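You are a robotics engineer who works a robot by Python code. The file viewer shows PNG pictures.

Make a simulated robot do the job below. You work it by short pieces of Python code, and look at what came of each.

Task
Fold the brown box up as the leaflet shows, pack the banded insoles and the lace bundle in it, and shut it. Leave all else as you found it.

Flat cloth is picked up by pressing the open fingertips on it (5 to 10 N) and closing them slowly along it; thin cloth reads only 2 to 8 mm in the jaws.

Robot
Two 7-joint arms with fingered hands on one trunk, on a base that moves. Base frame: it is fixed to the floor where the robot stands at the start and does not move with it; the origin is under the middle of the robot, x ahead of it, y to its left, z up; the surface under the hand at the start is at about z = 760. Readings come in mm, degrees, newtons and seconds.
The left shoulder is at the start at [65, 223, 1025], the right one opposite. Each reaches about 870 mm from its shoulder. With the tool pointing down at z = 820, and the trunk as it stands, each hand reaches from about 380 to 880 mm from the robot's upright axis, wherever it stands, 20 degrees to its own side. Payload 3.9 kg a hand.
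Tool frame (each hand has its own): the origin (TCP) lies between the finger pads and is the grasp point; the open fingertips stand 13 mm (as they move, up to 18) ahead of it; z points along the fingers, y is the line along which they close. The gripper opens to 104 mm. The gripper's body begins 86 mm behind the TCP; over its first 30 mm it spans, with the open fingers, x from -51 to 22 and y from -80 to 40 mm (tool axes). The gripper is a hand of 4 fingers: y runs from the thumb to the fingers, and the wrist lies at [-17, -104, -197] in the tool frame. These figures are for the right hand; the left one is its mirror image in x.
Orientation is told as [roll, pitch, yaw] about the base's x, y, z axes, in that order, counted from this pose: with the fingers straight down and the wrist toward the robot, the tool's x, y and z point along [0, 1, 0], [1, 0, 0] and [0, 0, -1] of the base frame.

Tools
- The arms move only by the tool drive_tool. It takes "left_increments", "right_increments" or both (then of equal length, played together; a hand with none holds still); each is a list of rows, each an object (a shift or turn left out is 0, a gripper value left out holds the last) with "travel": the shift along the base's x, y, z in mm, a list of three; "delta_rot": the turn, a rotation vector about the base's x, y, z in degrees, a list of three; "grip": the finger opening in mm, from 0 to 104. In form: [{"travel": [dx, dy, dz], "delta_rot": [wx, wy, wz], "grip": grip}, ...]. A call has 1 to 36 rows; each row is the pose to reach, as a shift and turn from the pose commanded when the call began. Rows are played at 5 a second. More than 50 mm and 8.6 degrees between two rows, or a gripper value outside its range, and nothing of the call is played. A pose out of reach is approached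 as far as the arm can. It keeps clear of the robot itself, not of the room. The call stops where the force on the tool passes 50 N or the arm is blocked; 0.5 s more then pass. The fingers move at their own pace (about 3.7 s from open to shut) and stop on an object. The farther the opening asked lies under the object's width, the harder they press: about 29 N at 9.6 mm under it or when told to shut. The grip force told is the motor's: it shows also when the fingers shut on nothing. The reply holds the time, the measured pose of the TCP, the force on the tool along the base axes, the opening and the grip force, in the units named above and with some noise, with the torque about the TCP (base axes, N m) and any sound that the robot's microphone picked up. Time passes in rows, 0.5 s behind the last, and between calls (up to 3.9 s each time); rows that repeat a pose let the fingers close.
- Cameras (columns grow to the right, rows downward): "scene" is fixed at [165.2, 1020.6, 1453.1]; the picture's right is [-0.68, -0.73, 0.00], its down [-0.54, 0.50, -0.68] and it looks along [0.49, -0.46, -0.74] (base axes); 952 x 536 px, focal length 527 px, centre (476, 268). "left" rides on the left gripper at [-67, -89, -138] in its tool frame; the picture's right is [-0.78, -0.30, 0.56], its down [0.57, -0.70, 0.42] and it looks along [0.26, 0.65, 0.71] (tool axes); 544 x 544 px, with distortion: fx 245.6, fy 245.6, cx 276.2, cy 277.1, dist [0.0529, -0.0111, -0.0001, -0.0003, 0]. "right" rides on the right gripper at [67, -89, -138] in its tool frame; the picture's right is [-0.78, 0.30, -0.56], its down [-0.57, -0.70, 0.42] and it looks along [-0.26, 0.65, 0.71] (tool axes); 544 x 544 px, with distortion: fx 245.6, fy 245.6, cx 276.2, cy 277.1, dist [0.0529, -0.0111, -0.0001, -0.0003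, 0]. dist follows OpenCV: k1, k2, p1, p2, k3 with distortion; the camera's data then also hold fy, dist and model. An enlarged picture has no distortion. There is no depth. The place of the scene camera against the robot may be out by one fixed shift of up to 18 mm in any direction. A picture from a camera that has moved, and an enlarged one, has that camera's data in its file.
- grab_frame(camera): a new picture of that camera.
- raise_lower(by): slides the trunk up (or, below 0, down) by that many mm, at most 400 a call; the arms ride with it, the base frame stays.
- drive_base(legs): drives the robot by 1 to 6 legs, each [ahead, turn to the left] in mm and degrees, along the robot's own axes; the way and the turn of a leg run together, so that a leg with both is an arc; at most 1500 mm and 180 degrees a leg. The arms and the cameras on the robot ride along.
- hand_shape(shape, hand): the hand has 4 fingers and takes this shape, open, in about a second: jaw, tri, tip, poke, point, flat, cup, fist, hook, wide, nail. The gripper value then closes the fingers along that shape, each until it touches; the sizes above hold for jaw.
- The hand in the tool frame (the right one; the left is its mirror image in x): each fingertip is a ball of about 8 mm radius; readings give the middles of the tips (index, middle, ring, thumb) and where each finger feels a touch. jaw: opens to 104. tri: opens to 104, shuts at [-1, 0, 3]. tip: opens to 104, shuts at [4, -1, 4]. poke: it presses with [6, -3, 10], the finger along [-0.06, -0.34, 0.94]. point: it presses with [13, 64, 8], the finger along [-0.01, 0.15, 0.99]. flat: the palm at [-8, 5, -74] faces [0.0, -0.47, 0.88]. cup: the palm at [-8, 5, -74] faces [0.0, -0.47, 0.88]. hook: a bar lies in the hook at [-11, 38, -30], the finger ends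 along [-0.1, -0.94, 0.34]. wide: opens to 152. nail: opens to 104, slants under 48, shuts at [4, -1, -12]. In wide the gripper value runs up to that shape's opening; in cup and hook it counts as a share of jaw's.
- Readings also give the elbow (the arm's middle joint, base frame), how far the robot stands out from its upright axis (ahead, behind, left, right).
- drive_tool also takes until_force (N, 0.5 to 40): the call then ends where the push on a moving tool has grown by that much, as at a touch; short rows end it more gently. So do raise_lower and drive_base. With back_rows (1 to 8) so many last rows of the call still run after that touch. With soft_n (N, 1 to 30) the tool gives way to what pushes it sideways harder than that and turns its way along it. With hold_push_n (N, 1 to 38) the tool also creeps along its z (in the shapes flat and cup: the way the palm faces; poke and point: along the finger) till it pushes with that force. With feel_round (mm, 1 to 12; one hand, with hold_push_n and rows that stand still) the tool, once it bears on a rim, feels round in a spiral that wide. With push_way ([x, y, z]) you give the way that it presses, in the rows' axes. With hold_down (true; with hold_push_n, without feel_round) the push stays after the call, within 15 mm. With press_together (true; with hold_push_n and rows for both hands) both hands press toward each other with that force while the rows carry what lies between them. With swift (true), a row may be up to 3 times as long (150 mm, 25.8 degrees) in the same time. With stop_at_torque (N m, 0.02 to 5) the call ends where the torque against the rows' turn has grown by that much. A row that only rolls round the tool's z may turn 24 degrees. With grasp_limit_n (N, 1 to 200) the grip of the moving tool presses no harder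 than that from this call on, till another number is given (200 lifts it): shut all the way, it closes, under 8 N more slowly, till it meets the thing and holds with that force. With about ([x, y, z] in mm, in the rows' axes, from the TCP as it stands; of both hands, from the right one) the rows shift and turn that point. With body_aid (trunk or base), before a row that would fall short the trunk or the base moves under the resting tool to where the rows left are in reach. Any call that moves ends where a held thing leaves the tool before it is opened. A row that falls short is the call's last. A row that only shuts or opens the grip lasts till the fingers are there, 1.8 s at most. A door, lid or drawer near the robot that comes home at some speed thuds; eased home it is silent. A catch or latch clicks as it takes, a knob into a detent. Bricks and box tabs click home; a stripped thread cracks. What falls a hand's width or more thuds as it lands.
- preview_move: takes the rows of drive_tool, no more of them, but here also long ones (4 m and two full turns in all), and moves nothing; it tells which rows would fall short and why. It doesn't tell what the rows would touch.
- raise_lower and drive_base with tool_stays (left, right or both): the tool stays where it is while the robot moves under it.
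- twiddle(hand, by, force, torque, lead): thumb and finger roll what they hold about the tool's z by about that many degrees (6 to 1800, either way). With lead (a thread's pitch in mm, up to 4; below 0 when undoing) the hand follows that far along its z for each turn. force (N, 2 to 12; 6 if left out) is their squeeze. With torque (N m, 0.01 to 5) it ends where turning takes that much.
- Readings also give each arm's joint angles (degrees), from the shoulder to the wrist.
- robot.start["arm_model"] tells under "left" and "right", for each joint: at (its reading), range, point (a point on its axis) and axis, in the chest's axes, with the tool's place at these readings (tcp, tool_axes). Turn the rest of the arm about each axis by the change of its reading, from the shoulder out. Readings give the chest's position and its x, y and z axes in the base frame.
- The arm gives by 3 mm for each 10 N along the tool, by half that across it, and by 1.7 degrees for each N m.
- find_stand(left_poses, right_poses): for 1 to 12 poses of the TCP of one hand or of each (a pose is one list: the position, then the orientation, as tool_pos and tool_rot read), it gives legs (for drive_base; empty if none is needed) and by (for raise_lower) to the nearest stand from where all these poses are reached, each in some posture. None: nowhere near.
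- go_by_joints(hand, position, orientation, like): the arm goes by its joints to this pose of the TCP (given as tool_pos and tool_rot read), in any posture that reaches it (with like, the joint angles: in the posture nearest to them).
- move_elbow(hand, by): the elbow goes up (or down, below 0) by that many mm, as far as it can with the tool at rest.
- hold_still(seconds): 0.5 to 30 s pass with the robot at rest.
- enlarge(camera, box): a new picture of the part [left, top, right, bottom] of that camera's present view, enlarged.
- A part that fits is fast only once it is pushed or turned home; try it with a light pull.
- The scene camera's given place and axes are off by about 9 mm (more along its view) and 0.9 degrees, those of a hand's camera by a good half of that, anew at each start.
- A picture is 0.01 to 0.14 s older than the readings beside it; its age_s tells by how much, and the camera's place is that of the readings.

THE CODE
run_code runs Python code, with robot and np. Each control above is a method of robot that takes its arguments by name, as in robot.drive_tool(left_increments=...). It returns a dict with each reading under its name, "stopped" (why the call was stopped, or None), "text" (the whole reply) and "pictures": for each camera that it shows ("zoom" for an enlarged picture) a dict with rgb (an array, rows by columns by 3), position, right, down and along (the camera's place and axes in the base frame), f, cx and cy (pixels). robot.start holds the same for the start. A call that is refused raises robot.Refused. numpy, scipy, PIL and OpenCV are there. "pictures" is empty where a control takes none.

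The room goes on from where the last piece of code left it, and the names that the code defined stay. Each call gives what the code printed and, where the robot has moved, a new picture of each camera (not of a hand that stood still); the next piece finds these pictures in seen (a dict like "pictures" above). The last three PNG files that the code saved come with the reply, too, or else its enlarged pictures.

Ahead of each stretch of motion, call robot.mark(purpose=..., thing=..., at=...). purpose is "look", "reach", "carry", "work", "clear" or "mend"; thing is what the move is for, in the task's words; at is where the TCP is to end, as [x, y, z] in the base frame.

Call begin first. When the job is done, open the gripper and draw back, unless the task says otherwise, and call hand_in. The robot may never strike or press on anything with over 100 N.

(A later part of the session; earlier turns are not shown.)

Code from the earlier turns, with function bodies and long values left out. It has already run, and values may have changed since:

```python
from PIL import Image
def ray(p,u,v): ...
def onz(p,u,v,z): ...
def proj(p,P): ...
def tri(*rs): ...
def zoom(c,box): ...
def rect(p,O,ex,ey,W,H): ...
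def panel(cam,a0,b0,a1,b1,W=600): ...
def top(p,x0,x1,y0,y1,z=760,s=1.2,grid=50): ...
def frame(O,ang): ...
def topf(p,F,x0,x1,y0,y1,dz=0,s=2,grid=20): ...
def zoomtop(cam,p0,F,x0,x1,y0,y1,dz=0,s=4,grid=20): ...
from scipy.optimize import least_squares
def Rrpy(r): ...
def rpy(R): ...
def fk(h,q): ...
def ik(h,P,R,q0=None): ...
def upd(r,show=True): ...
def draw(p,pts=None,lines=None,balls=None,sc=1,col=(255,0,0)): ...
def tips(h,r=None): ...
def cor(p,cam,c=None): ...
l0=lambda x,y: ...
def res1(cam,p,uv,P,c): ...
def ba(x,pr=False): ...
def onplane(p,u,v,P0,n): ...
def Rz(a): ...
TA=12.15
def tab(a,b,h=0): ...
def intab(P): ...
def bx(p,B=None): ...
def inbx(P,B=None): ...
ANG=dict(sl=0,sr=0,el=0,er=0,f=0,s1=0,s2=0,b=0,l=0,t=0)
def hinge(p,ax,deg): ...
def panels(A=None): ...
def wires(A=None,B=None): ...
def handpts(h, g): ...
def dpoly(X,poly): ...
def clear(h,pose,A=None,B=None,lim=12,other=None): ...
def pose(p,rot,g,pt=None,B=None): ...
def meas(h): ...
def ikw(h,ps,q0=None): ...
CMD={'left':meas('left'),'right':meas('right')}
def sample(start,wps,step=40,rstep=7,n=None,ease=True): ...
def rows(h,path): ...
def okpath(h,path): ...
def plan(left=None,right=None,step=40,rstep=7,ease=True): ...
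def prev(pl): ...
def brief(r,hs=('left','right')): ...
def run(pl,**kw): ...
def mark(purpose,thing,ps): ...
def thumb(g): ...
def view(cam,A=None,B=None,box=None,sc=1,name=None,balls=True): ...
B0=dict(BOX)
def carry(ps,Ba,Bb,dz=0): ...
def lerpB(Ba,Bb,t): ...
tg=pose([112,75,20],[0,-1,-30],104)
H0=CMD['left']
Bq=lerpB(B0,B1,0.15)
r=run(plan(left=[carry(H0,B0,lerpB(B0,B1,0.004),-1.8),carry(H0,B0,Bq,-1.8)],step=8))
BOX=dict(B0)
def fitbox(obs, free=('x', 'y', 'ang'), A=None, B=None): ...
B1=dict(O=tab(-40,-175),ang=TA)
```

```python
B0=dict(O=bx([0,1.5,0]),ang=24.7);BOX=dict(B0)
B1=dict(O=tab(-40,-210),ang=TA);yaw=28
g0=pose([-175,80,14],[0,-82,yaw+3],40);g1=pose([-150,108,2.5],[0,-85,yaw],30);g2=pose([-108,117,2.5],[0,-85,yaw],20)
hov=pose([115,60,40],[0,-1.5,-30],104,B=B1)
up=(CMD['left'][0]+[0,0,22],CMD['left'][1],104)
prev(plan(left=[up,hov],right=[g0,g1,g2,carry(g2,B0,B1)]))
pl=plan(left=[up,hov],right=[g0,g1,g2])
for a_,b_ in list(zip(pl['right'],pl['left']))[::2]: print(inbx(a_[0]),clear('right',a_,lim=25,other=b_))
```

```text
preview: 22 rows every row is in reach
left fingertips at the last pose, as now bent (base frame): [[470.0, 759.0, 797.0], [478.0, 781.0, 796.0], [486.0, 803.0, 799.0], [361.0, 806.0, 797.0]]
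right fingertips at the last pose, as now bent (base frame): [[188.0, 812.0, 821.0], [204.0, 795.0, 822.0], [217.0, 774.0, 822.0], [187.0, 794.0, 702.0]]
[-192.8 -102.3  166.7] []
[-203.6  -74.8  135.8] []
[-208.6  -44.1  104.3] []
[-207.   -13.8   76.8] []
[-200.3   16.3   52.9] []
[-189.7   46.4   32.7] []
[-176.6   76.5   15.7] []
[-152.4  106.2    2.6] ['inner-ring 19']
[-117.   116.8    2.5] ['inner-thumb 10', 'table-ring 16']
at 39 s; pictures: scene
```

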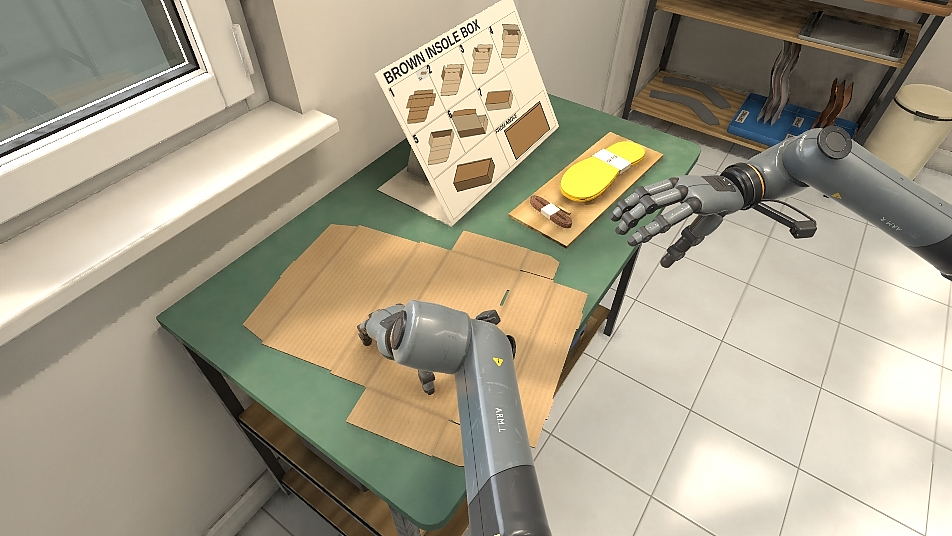

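```python
mark('reach','front edge of the brown box blank',g2)
r=run(pl)
view('right',sc=1.6,name='a.png');
```

```text
t 42.6 stopped: None {"left joints allow a turn about the tool's z of": [100.0, -130.0], "right joints allow a turn about the tool's z of": [50.0, -360.0]}
  left box [ -5.2 133.2  38.5] rot [ -0.5  -1.  -42.3] F(box) [ 0.   0.1 -0.6] gap 103.7 gf 0.1 err [-3.1  0.5 -1.5]
    tips [[29.4, 85.4, 36.6], [47.2, 100.9, 35.6], [62.8, 119.5, 38.4], [-49.7, 173.0, 37.1]] q [ 51.  35. -63.  97.  37. -58.  41.]
  right box [-106.7  116.6    2.8] rot [ -5.9 -85.1  34.3] F(box) [ 0.5 -0.4 -0.3] gap 20.3 gf 0.0 err [ 1.3 -0.4  0.3]
    tips [[-105.6, 127.0, 19.6], [-96.1, 110.3, 19.8], [-91.2, 90.2, 21.2], [-106.0, 117.5, -15.4]] q [  -9.   -1.    1.   83.  139.  -63. -133.]
at 43 s; pictures: scene, right, left, a.png
```

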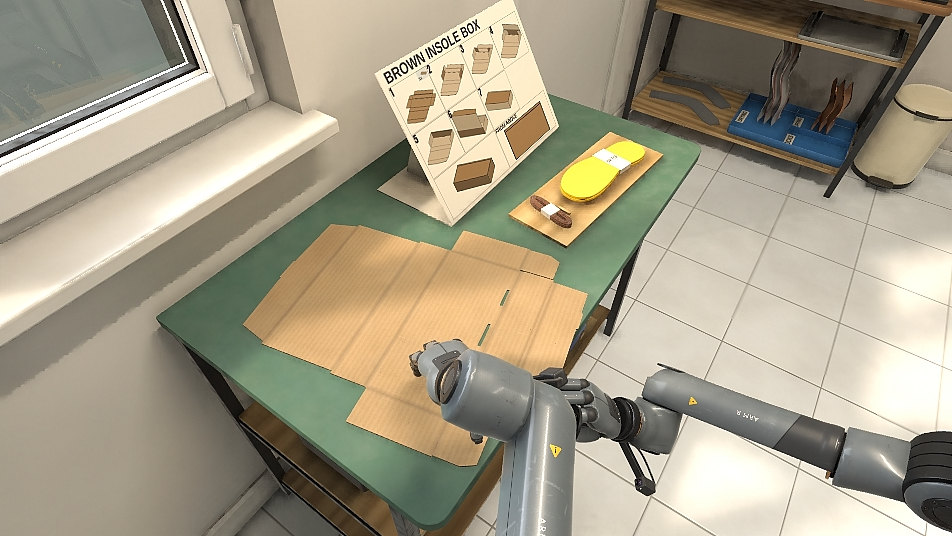

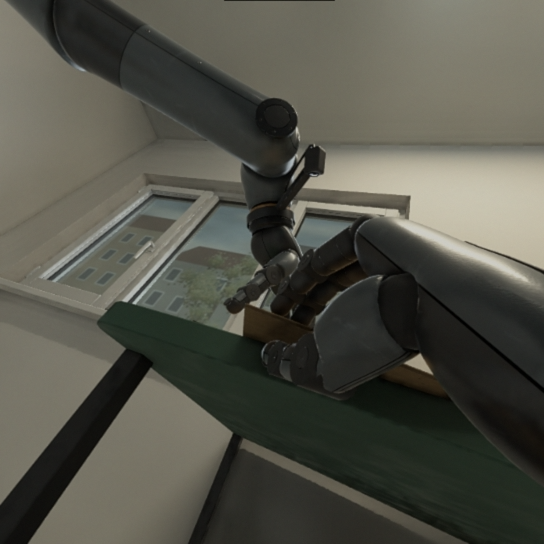

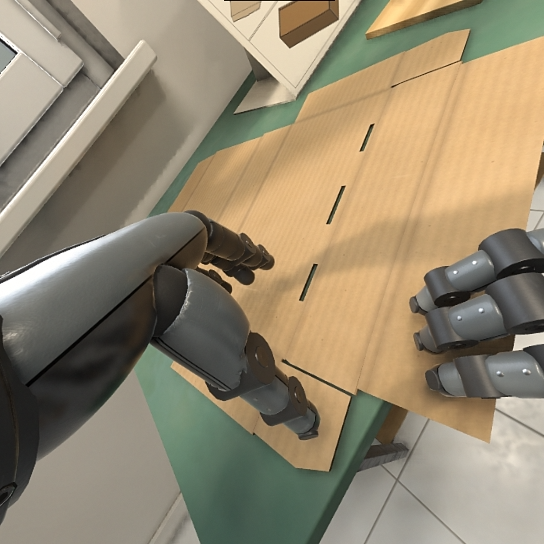

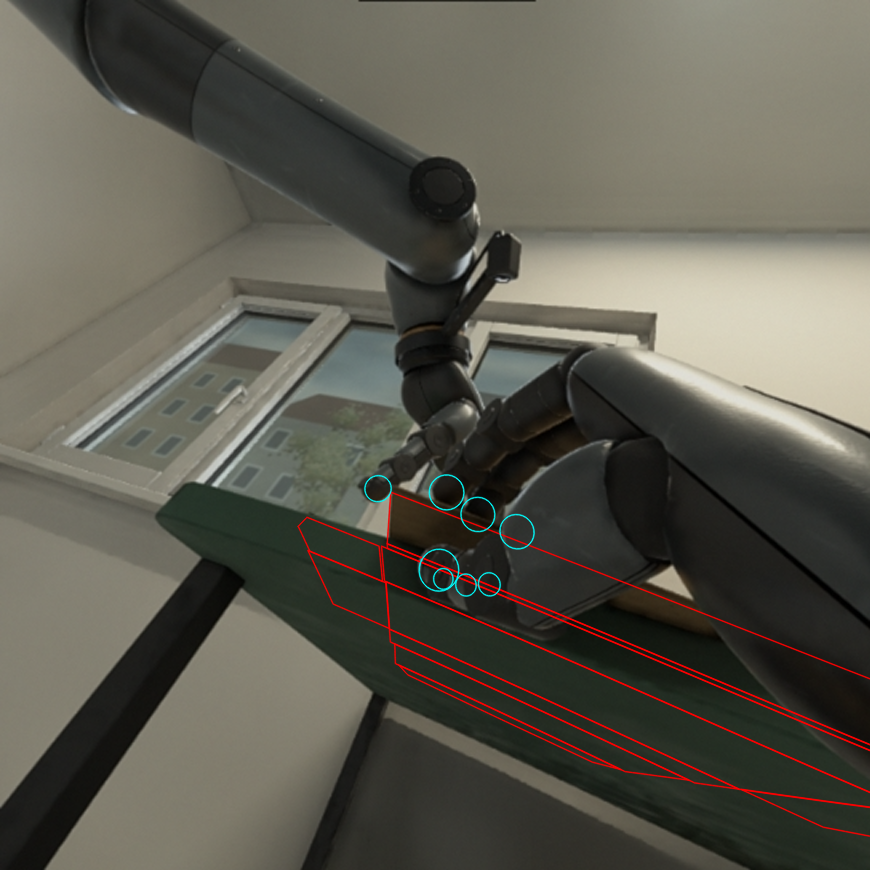

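```python
gc=(g2[0]+[0,0,0.5],g2[1],0)
mark('work','draw the brown box blank to the table edge',carry(gc,B0,B1))
r=run({'right':[gc]*5},grasp_limit_n=15)
if r['right_finger_gap']<8:
    BOX=dict(B1)
    r=run(plan(right=[carry(gc,B0,B1)],step=14))
view('left',sc=1.6,name='a.png');p=view('scene',name='b.png')
```

```text
t 44.3 stopped: None {'left_mean force': [0.15, 0.18, 0.06], 'right_mean force': [0.32, 0.03, 2.35], 'right_touch': [[7.3, 0.0, 5.0], [-10.1, 0.0, 4.7], [-29.8, -0.5, 0.4], [0.1, -2.9, 2.0]], "right joints allow a turn about the tool's z of": [50.0, -360.0]}
  left box [ -5.  132.8  38.7] rot [ -0.5  -0.9 -42.3] F(box) [ 0.5 -0.1 -0.1] gap 103.7 gf 0.0 err [-2.8  0.  -1.3]
    tips [[29.7, 85.0, 36.7], [47.4, 100.5, 35.6], [63.0, 119.0, 38.5], [-49.4, 172.6, 37.4]] q [ 51.  35. -63.  96.  37. -58.  41.]
  right box [-107.   116.2    3.7] rot [ -7.7 -85.3  36.1] F(box) [-1.  -0.1  2.6] gap 0.0 gf 14.6 err [ 1.  -0.8  0.7]
    tips [[-106.8, 124.7, 8.0], [-97.8, 108.6, 9.1], [-91.1, 90.6, 9.0], [-104.3, 117.8, -5.3]] q [  -9.   -1.    1.   83.  139.  -63. -133.]
t 47.8 stopped: None {'right_touch': [[7.0, 0.4, 4.4], [-11.6, -0.8, 4.9], [-29.9, -0.6, 1.1], [0.3, -4.1, 1.9]], "right joints allow a turn about the tool's z of": [10.0, -330.0]}
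  left box [112.4  59.6  38.7] rot [ -0.5  -0.9 -29.8] F(box) [-0.1  0.1 -1. ] gap 103.7 gf 0.2 err [-2.6 -0.4 -1.3]
    tips [[156.5, 20.5, 36.7], [170.5, 39.5, 35.6], [181.7, 61.0, 38.5], [60.3, 88.8, 37.4]] q [ 51.  35. -63.  96.  37. -58.  41.]
  right box [-108.3  117.2    2.6] rot [ -4.2 -85.   32.8] F(box) [-0.2  0.1  0.4] gap 0.0 gf 14.8 err [-0.3  0.2 -0.4]
    tips [[-108.1, 125.7, 6.9], [-99.0, 109.7, 7.9], [-92.3, 91.7, 7.8], [-105.7, 118.9, -6.4]] q [ -29.   -2.  -22.   91.  158.  -58. -168.]
at 48 s; pictures: scene, right, a.png, b.png
```

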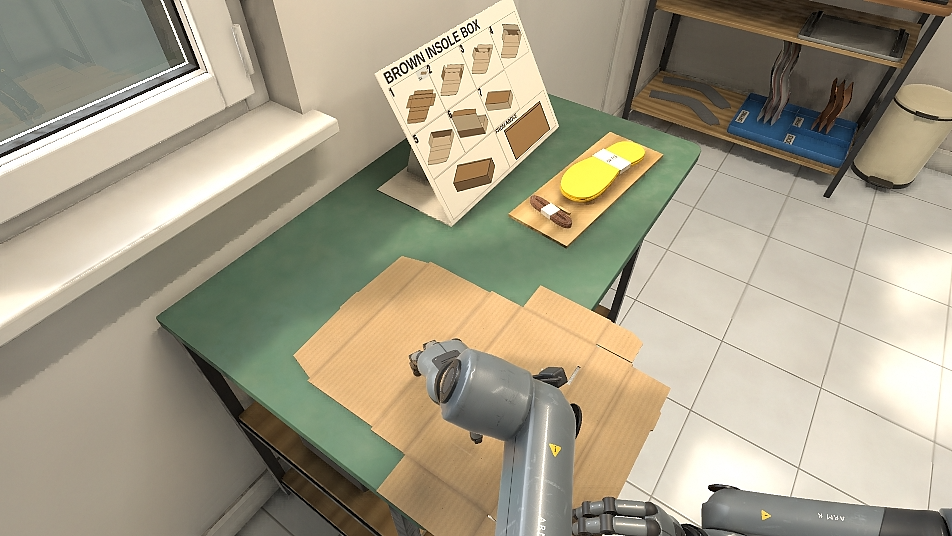

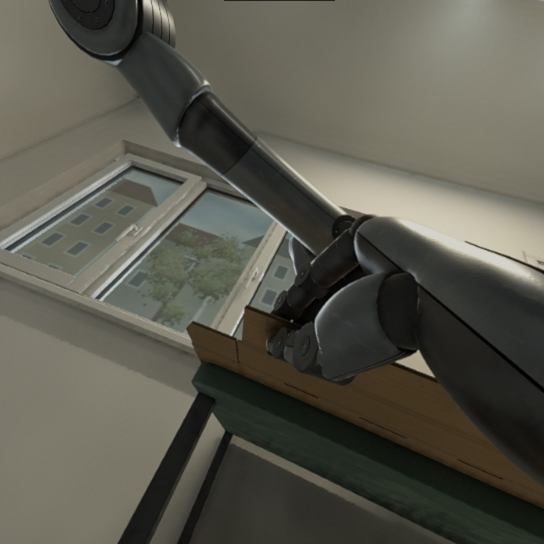

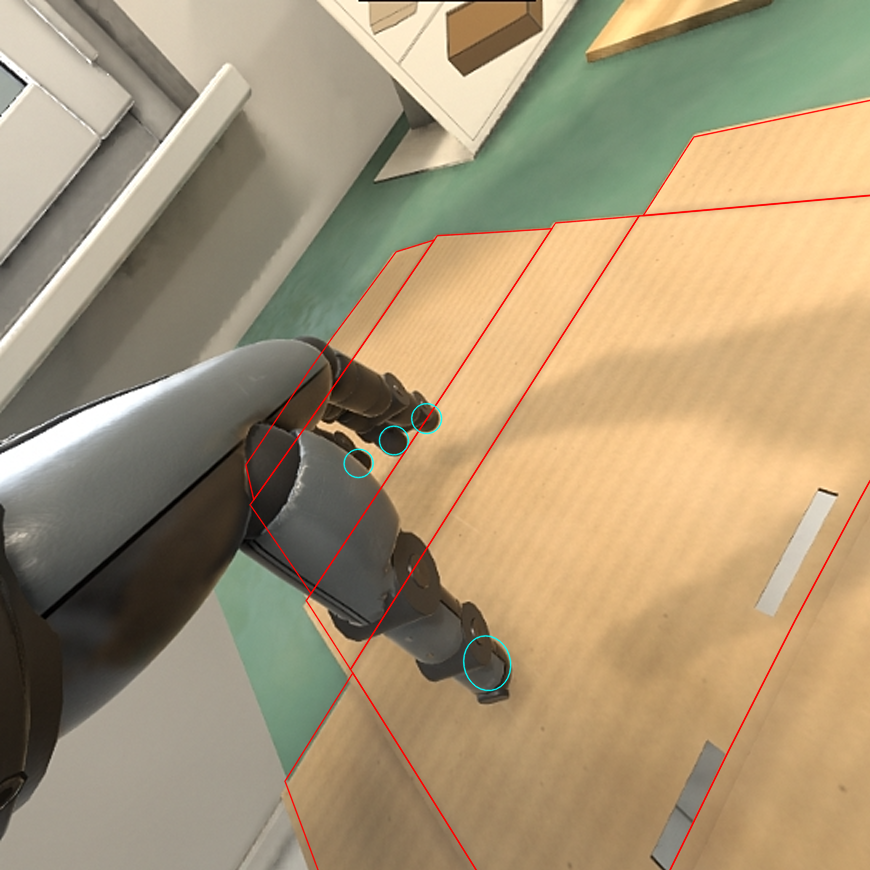

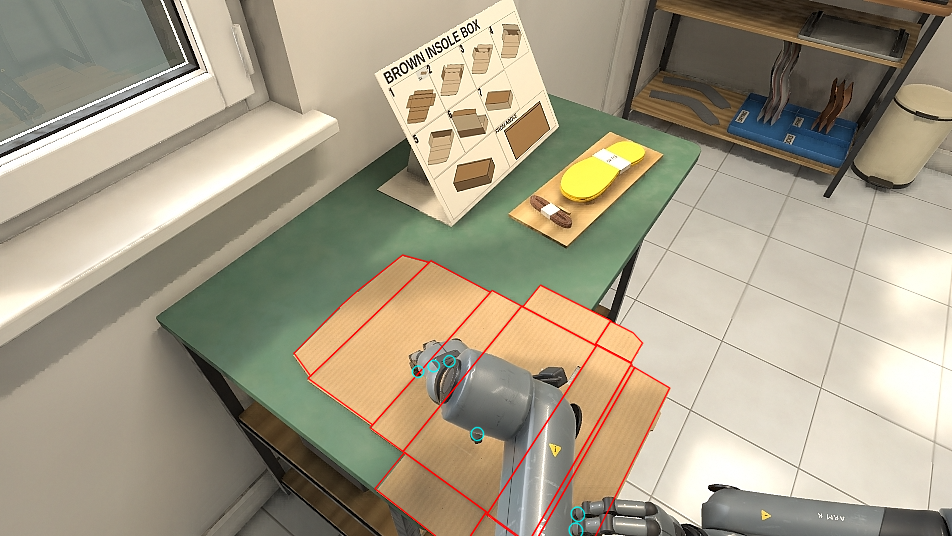

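```python
mark('work','hold the bottom of the brown box down',pose([115,60,13],[0,-1.5,-30],104))
r=run(plan(left=[pose([115,60,7],[0,-2,-30],104)],step=3,ease=False),until_force=8)
p=cor(zoom('scene',[280,240,700,500]),'scene')
Image.fromarray(draw(p,lines=wires())).save('a.png')
def wallp(s,th,r_=45,off=10,u=19): 
    t=np.radians(th);return [u,s*(152+r_*np.cos(t)+off*np.sin(t)),1.5+r_*np.sin(t)-off*np.cos(t)]
c=CMD['right'];o1=(c[0],c[1],16)
W=[o1,pose([-115,70,0],[0,-85,32],34),pose([-112,-100,2],[0,-83,45],60),pose([-50,-222,-30],[0,-78,56],70,'t'),pose([19,-197,-24],[0,-75,60],70,'t')]
pl=plan(right=W,step=35);prev(pl)
for a_ in pl['right']: print(inbx(a_[0]),round(a_[2]),clear('right',a_,lim=15,other=CMD['left']))
WA=[pose(wallp(-1,th),[0,-75+22*th/112,60],70,'t') for th in (0,20,40,60,80,96,112)]
for th,a_ in zip((0,20,40,60,80,96,112),WA): print(th,clear('right',a_,A=dict(sr=th),other=CMD['left']))
prev(plan(right=W+WA))
```

```text
t 50.8 stopped: stopped in row 12 (left hand): the force on the tool changed by as much as was asked; the commanded pose now lies on the row's line, as far along as the tool got {'left_touch': [None, [11.5, 63.9, 11.6], None, [1.0, -61.1, 9.0]], 'right_touch': [[6.7, 0.2, 4.0], [-10.8, 0.1, 4.5], [-29.5, -0.7, 1.3], [-0.4, -2.8, 1.4]], "left joints allow a turn about the tool's z of": [90.0, -120.0], 'stopped in row 12 (left hand)': "the force on the tool changed by as much as was asked; the commanded pose now lies on the row's line, as far along as the tool got"}
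  left box [113.5  60.   13.7] rot [ -0.   -1.8 -29.7] F(box) [0.6 1.2 3.2] gap 99.8 gf 0.1 err [0. 0. 0.]
    tips [[157.7, 21.0, 12.5], [171.7, 40.0, 11.7], [182.8, 61.5, 14.8], [61.4, 89.1, 11.4]] q [ 49.  34. -64.  94.  34. -55.  42.]
  right box [-108.1  117.2    2.8] rot [ -4.6 -85.   33.1] F(box) [ 0.2 -0.5 -0.4] gap 0.0 gf 14.8 err [-0.1  0.2 -0.2]
    tips [[-107.8, 125.7, 7.1], [-98.7, 109.7, 8.1], [-93.3, 91.2, 8.7], [-105.4, 118.8, -6.2]] q [ -29.   -2.  -22.   91.  158.  -58. -168.]
preview: 20 rows every row is in reach
right fingertips at the last pose, as now bent (base frame): [[379.0, 532.0, 782.0], [396.0, 527.0, 783.0], [413.0, 518.0, 784.0], [384.0, 526.0, 769.0]]
[-108.  117.    3.] 2 ['inner-thumb -0']
[-108.  117.    3.] 6 ['inner-thumb 2']
[-108.  117.    3.] 11 ['inner-thumb 4']
[-108.   116.8    3. ] 17 ['inner-thumb 7']
[-109.3  108.7    2.2] 22 ['inner-thumb 10']
[-111.8   92.3    0.8] 28 ['inner-index 13']
[-114.6   72.8    0. ] 33 ['inner-index 14']
[-116.9   50.3    0.1] 39 []
[-118.3   20.     0.3] 44 []
[-118.5  -14.9    0.6] 49 []
[-117.3  -50.9    1.1] 54 []
[-114.3  -84.8    1.7] 58 []
[-108.7 -115.1    2.6] 62 []
[ -97.9 -149.4    4.7] 65 []
[ -82.2 -182.7    7.8] 68 []
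[ -62.7 -207.8   11. ] 70 []
[ -40.  -217.4   13.7] 70 []
[ -12.4 -211.    16.1] 70 []
[  11.5 -197.7   17.9] 70 ['sider-thumb 11', 'earr-thumb 12']
[  23.4 -189.4   18.7] 70 ['sider-thumb1 6', 'earr-thumb1 7', 'table-thumb 12']
0 ['sider-thumb -7', 'earr-thumb -1']
20 ['sider-thumb -3', 'earr-thumb 2']
40 ['sider-thumb 1', 'earr-thumb 5']
60 ['sider-thumb 1', 'earr-thumb 8']
80 ['sider-thumb 0', 'earr-thumb 11']
96 ['sider-thumb 0', 'earr-thumb 11']
112 ['sider-thumb 0', 'earr-thumb 11']
preview: 23 rows every row is in reach
right fingertips at the last pose, as now bent (base frame): [[373.0, 599.0, 845.0], [390.0, 594.0, 845.0], [407.0, 585.0, 847.0], [377.0, 588.0, 834.0]]
at 51 s; pictures: scene, left, a.png
```

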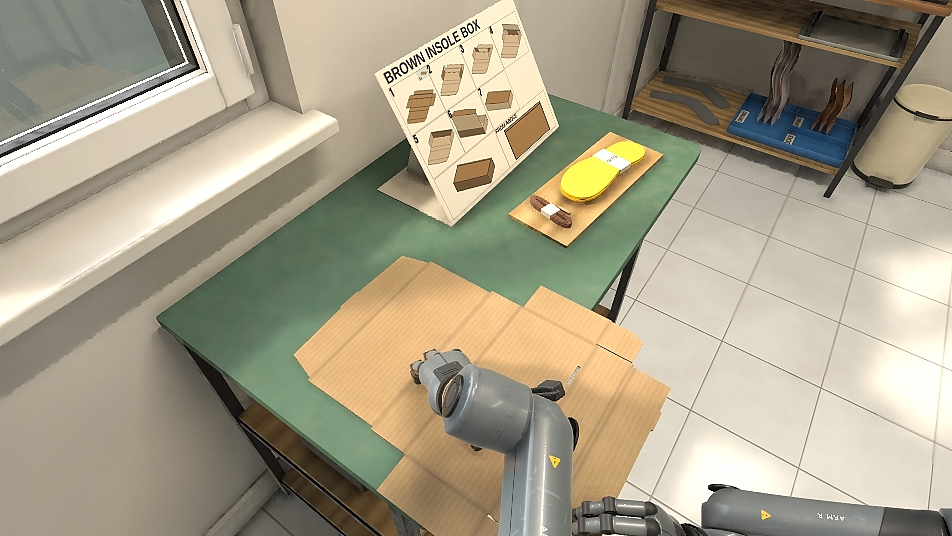

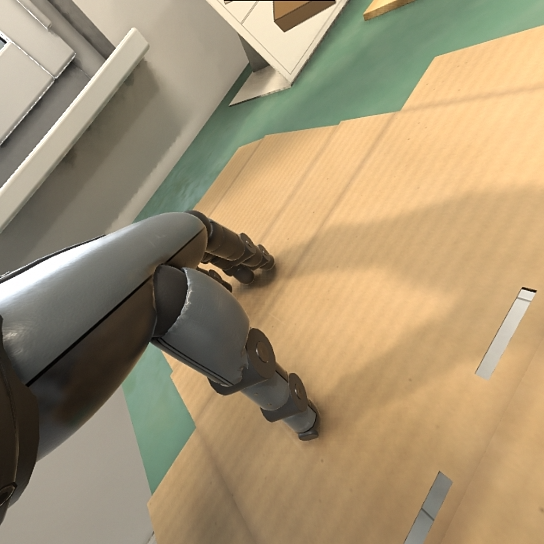

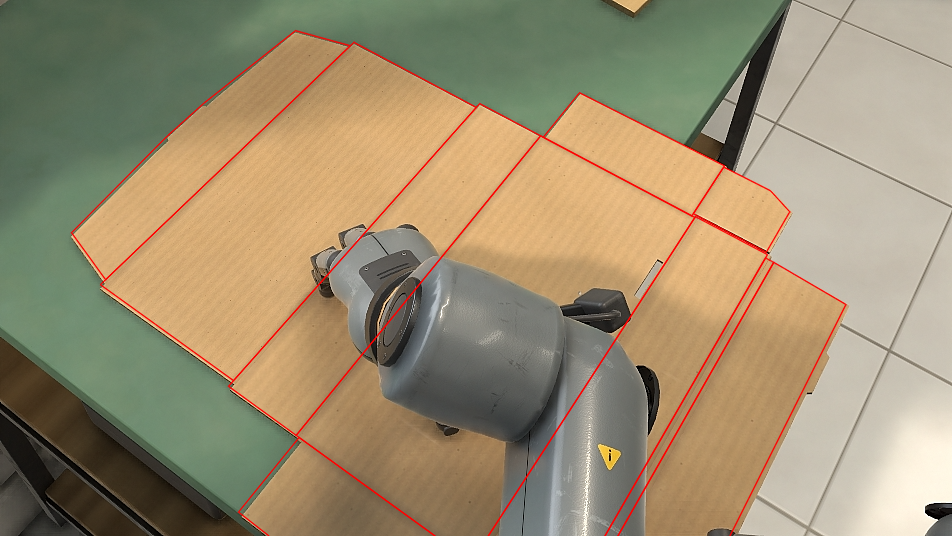

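```python
c=CMD['left'];ld=(c[0]-[0,0,2.5],c[1],104)
pl=plan(right=W,step=35);pl['left']=[ld]*len(pl['right'])
mark('reach','right side wall of the brown box',W[-1])
r=run(pl)
view('right',sc=1.6,name='a.png');
```

```text
t 56.3 stopped: None {'left_touch': [None, [11.3, 63.4, 11.2], None, [-4.2, -63.0, 9.1]], "left joints allow a turn about the tool's z of": [90.0, -120.0], "right joints allow a turn about the tool's z of": [120.0, -90.0]}
  left box [113.2  59.9  15.1] rot [ -0.1  -1.6 -29.7] F(box) [1.  0.4 7. ] gap 92.6 gf 0.2 err [-0.3 -0.   3.9]
    tips [[157.4, 20.9, 13.7], [170.0, 40.1, 12.7], [182.5, 61.4, 15.9], [63.1, 86.8, 12.3]] q [ 49.  34. -64.  94.  34. -55.  41.]
  right box [  23.8 -189.    18.7] rot [ -1.3 -75.2  61.8] F(box) [ 0.7  0.3 -0.1] gap 71.2 gf 0.1 err [0.4 0.4 0. ]
    tips [[21.0, -170.2, 57.6], [40.3, -181.3, 58.7], [57.3, -196.3, 60.3], [19.7, -196.2, -24.2]] q [   2.   24.   16.   70.  137.  -84. -103.]
at 56 s; pictures: scene, right, left, a.png
```

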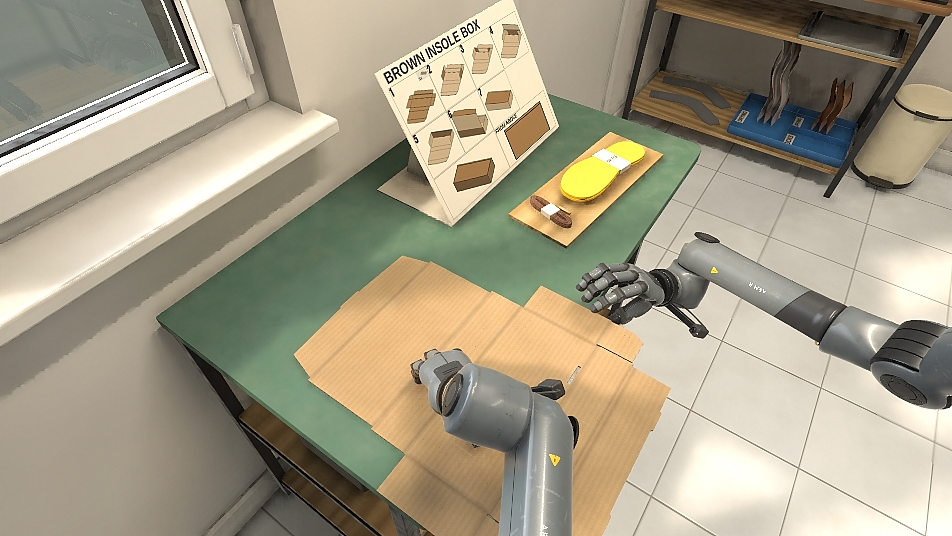

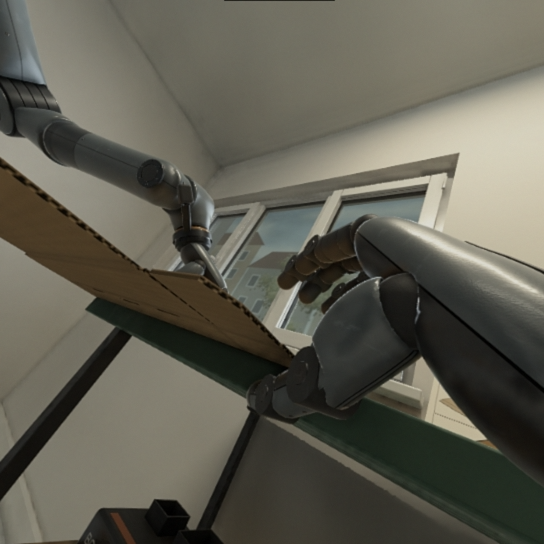

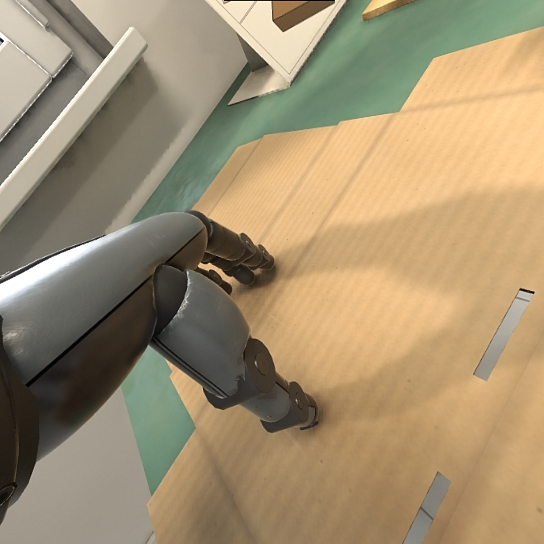

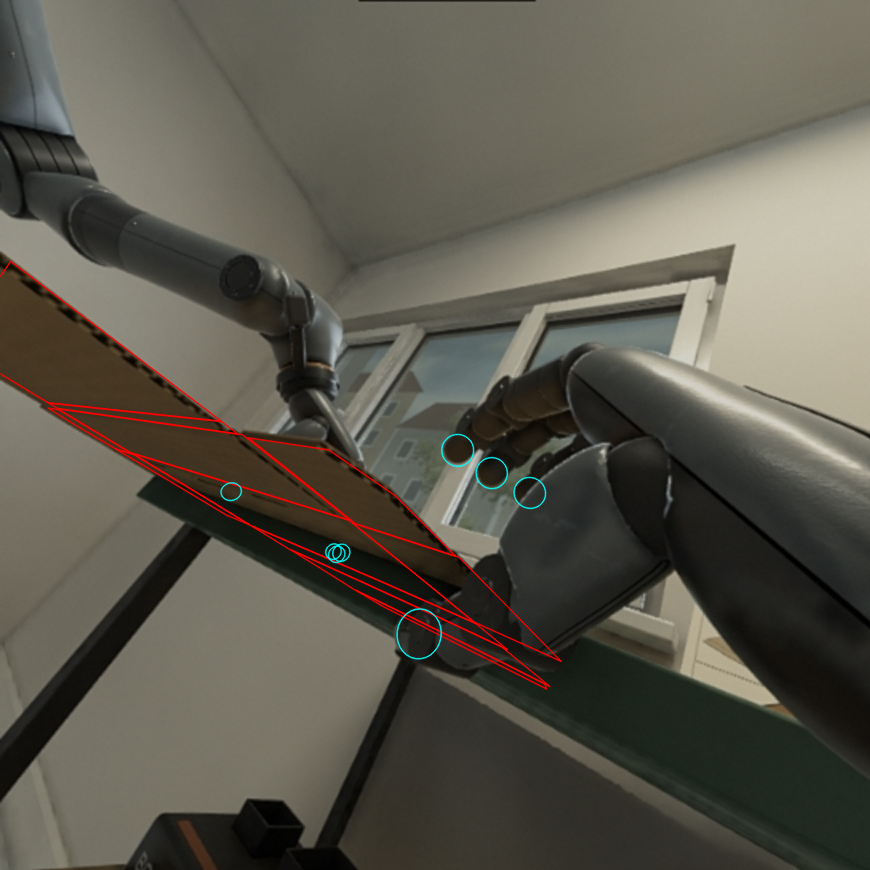

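```python
mark('work','fold the right side wall up',WA[-1])
r=run(plan(right=WA,step=9))
view('right',A=dict(sr=112),sc=1.6,name='a.png');view('scene',A=dict(sr=112),box=[480,250,700,400],name='b.png');
```

```text
t 60.3 stopped: None {'left_touch': [None, [12.4, 62.5, 12.6], None, [-5.0, -62.3, 9.0]], 'right_touch': [None, None, None, [3.6, -42.4, 9.6]], "right joints allow a turn about the tool's z of": [70.0, -140.0]}
  left box [112.2  59.9  14.4] rot [ -0.1  -1.6 -29.5] F(box) [-1.   2.2  6.9] gap 91.6 gf 0.0 err [-1.2 -0.   3.2]
    tips [[156.6, 21.0, 13.0], [169.1, 40.2, 12.0], [181.6, 61.6, 15.2], [62.7, 86.5, 11.6]] q [ 49.  34. -64.  94.  34. -55.  42.]
  right box [  31.4 -123.8   85.4] rot [ -0.2 -52.9  60.9] F(box) [-2.1 -3.  -0.2] gap 68.6 gf 0.1 err [ 0.3 -0.2  2.1]
    tips [[35.4, -93.1, 115.7], [54.8, -103.7, 116.7], [72.4, -117.9, 119.9], [19.8, -144.8, 50.2]] q [ -6.  40.   3. 107. 123. -52. -77.]
at 61 s; pictures: scene, right, a.png, b.png
```

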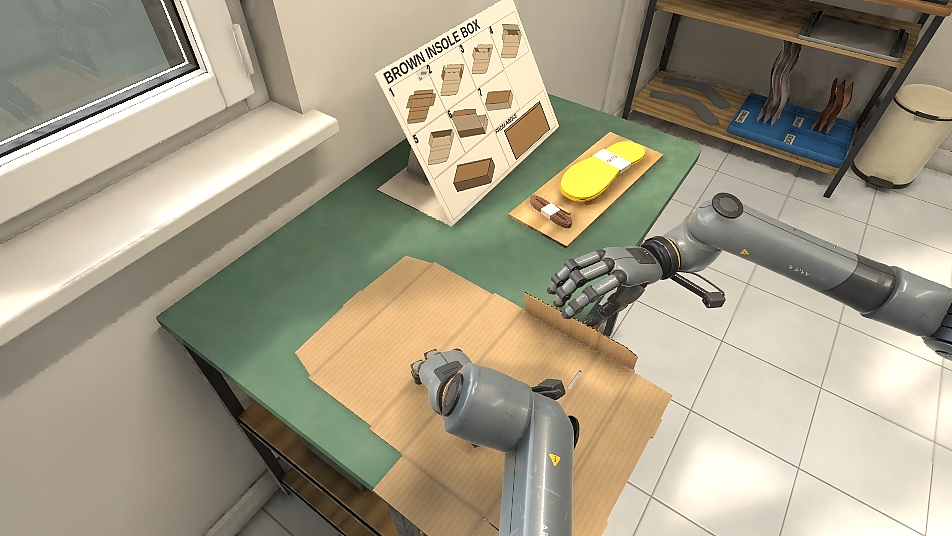

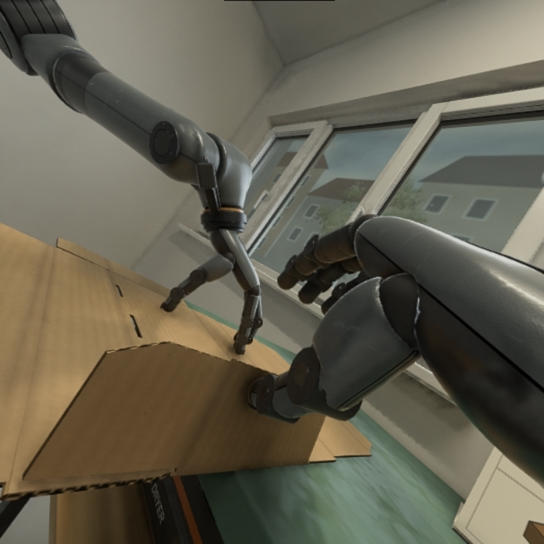

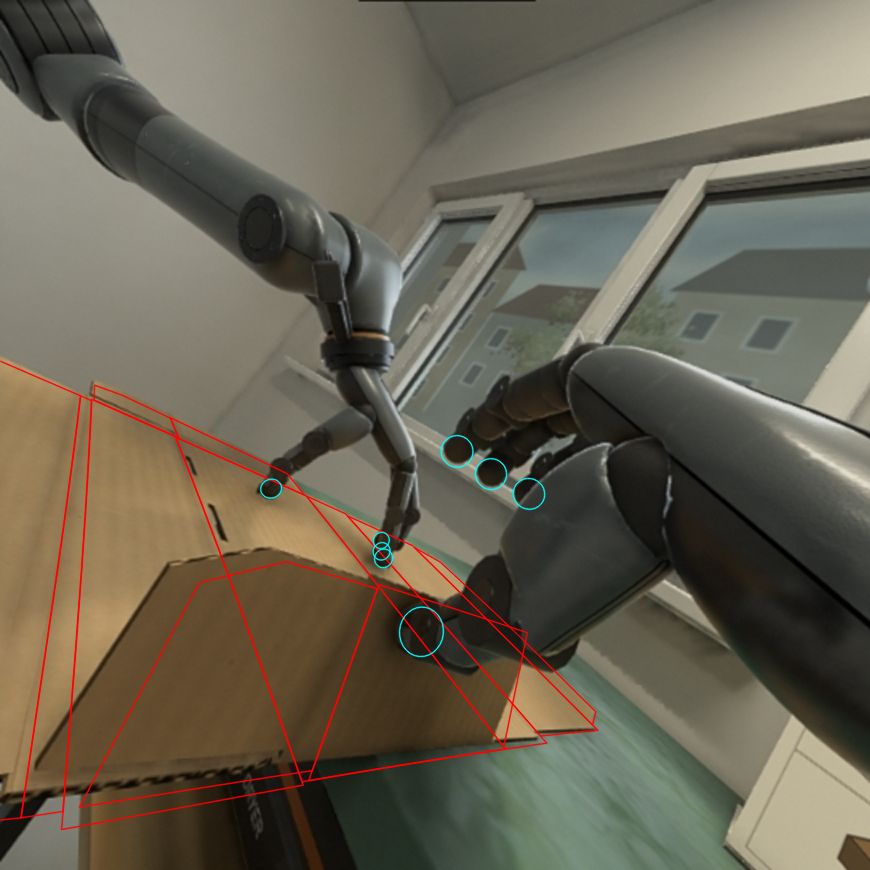

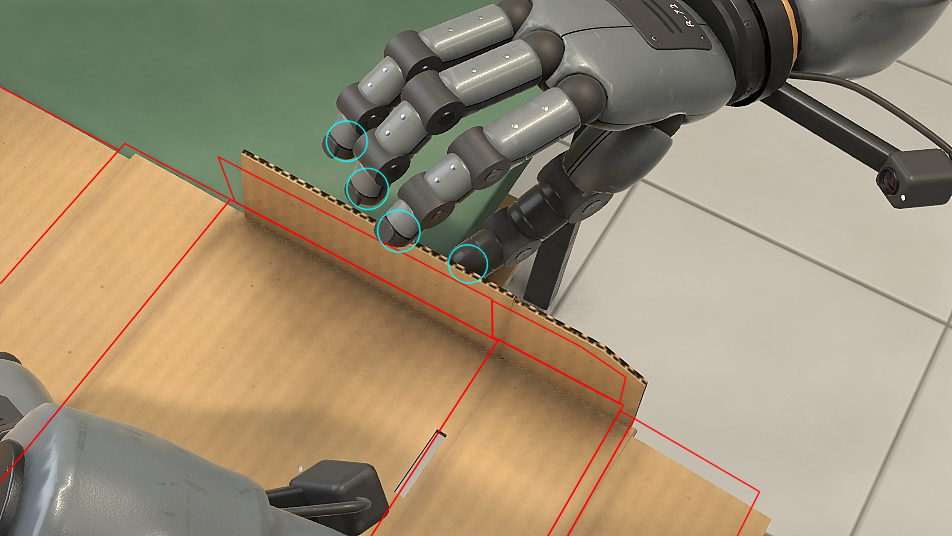

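```python
pz=cor(zoom('scene',[480,250,700,400]),'scene');ps=cor(seen['scene'],'scene');pr=cor(seen['right'],'right')
A2,B2=fitbox([(pz,(243,151),'sider',2),(pz,(514,298),'sider',1),(pz,(133,153),'back',2),(pz,(770,518),'inner',2),(ps,(308,377),'lid',1),(ps,(295,353),'flap',1),(ps,(373,489),'sidel',2),(pr,(106,352),'earr',3),(pr,(22,480),'earr',4),(pr,(167,343),'earr',2)],free=('x','y','ang','sr','er'))
print(intab(B2['O']),B2['ang']-TA)
Image.fromarray(draw(pz,lines=wires(A2,B2))).save('a.png');Image.fromarray(draw(pr,lines=wires(A2,B2),sc=1.6)).save('b.png')
```

```text
fit {'x': np.float64(-5.7), 'y': np.float64(5.4), 'ang': np.float64(-1.3), 'sr': np.float64(101.8), 'er': np.float64(1.6)} res [-0.8 -0.3 -0.2 -0.1  1.4  0.  -0.4 -0.2  1.   1.1  0.6 -1.3 -0.6  1.5
  0.4 -0.3  0.  -0.1  1.  -0.6]
[ -44.4 -203.5    0. ] -1.3262689036666995
at 63 s; pictures: a.png, b.png
```

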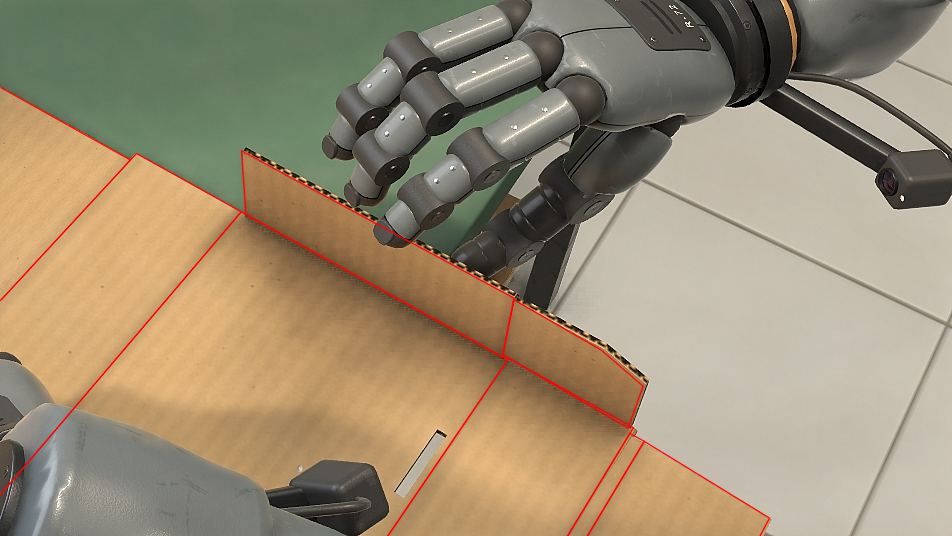

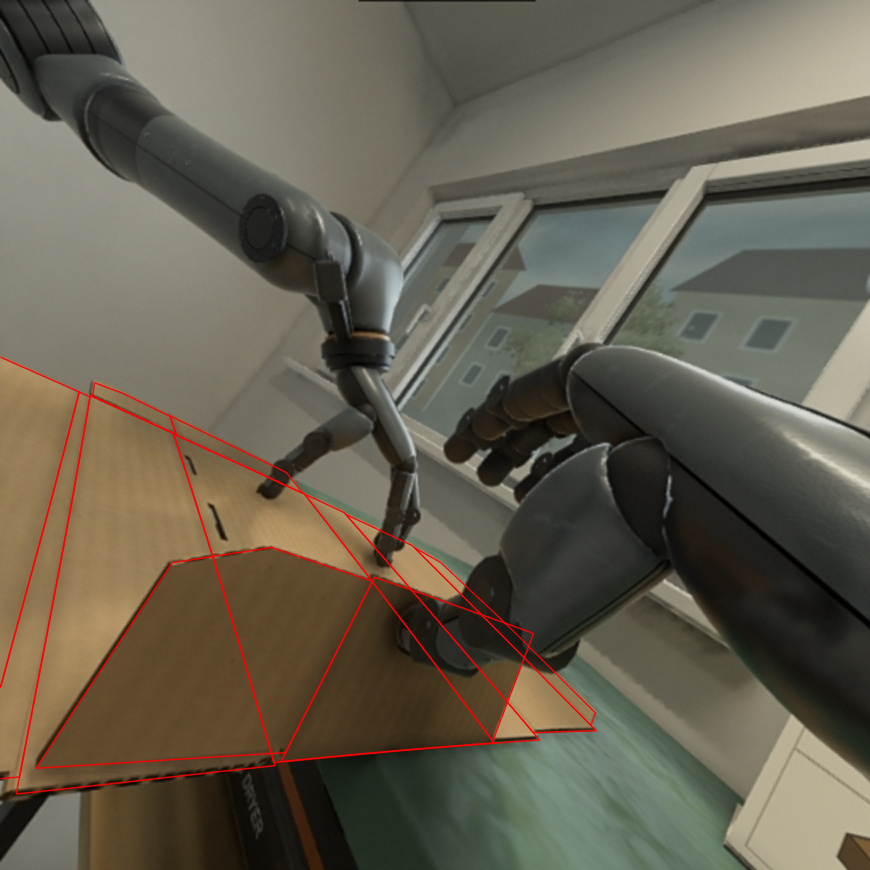

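```python
BOX=dict(B2)
mark('work','hold the bottom of the brown box down',CMD['left'])
r=upd(robot.drive_tool(left_increments=[{'travel':[0,0,0]}]*4,hold_push_n=15,hold_down=True),False);brief(r,['left']);CMD['left']=(meas('left')[0],CMD['left'][1],104)
w1=pose(wallp(-1,116,44,u=24),[0,-52,60],70,'t');w2=pose(wallp(-1,62,40,u=8),[0,-52,60],70,'t')
mark('work','fold the right side wall up',w1)
r=run(plan(right=[w1],step=5));pr1=cor(r['pictures']['right'],'right') if r['pictures'] else view('right')
mark('reach','right ear of the brown box',w2)
r=run(plan(right=[pose(wallp(-1,90,44,u=21),[0,-52,60],70,'t'),w2],step=10))
Image.fromarray(draw(pr1,lines=wires(dict(sr=115)),sc=1.6)).save('a.png')
pr=view('right',A=dict(sr=90),sc=1.6,name='b.png',balls=False);pz=view('scene',A=dict(sr=90),box=[480,250,700,400],name='c.png',balls=False)
```

```text
t 64.0 stopped: None {'left_mean force': [0.02, 2.11, 11.87], 'left_still pressing with': 15, 'left_touch': [None, [11.2, 61.9, 12.0], None, [-4.2, -63.4, 9.1]], 'right_mean force': [0.68, -2.02, 0.8], 'right_touch': [None, None, None, [3.0, -41.1, 8.0]], "left joints allow a turn about the tool's z of": [90.0, -120.0]}
  left box [117.1  53.3  13.5] rot [ -0.2  -1.5 -28.2] F(box) [-0.1  1.8 15.4] gap 93.4 gf 0.0 err [ 0.5 -2.9  2.3]
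    tips [[162.3, 15.4, 12.1], [174.4, 34.9, 11.0], [186.3, 56.5, 14.1], [67.7, 79.3, 10.7]] q [ 49.  33. -64.  93.  34. -55.  41.]
t 65.2 stopped: None {'left_still pressing with': 15, 'left_touch': [None, [12.6, 61.3, 12.7], None, [-4.0, -63.1, 8.7]], 'right_touch': [None, None, None, [3.4, -49.3, 12.3]], "right joints allow a turn about the tool's z of": [30.0, -150.0]}
  left box [116.9  53.4  13.7] rot [ -0.2  -1.8 -28.2] F(box) [-0.6  2.5 14.9] gap 92.9 gf 0.1 err [-0.2  0.1  0.2]
    tips [[162.1, 15.5, 12.6], [174.2, 35.0, 11.5], [186.1, 56.7, 14.6], [67.1, 80.0, 10.5]] q [ 49.  33. -64.  94.  34. -55.  41.]
  right box [  36.5 -120.9   82.9] rot [ -0.7 -51.9  61.6] F(box) [ 1.4 -2.7  1.6] gap 72.2 gf 0.1 err [ 0.1 -0.6  1.6]
    tips [[40.5, -89.7, 112.6], [60.0, -100.2, 113.8], [77.6, -114.2, 117.1], [25.9, -143.5, 45.9]] q [ -6.  40.   2. 110. 120. -49. -76.]
t 68.0 stopped: None {'left_still pressing with': 15, 'left_touch': [None, [12.0, 63.2, 13.2], None, [-5.0, -62.9, 9.1]], "right joints allow a turn about the tool's z of": [80.0, -140.0]}
  left box [116.9  53.5  13.7] rot [ -0.1  -1.7 -28.3] F(box) [ 0.8  1.7 14.5] gap 93.0 gf 0.1 err [-0.2  0.2  0.2]
    tips [[162.0, 15.6, 12.4], [175.3, 35.1, 11.0], [186.2, 56.6, 14.6], [66.3, 80.2, 11.4]] q [ 49.  33. -64.  94.  34. -55.  41.]
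  right box [  21.5 -157.9   67.5] rot [ -0.3 -52.2  61.2] F(box) [ 0.3 -0.4  0.1] gap 70.5 gf 0.2 err [ 1.1  0.3 -0.5]
    tips [[25.6, -126.9, 97.4], [45.1, -137.5, 98.5], [62.7, -151.6, 101.7], [9.1, -179.6, 31.2]] q [-10.  40.   6. 106. 125. -55. -80.]
at 69 s; pictures: scene, right, a.png, b.png, c.png
```

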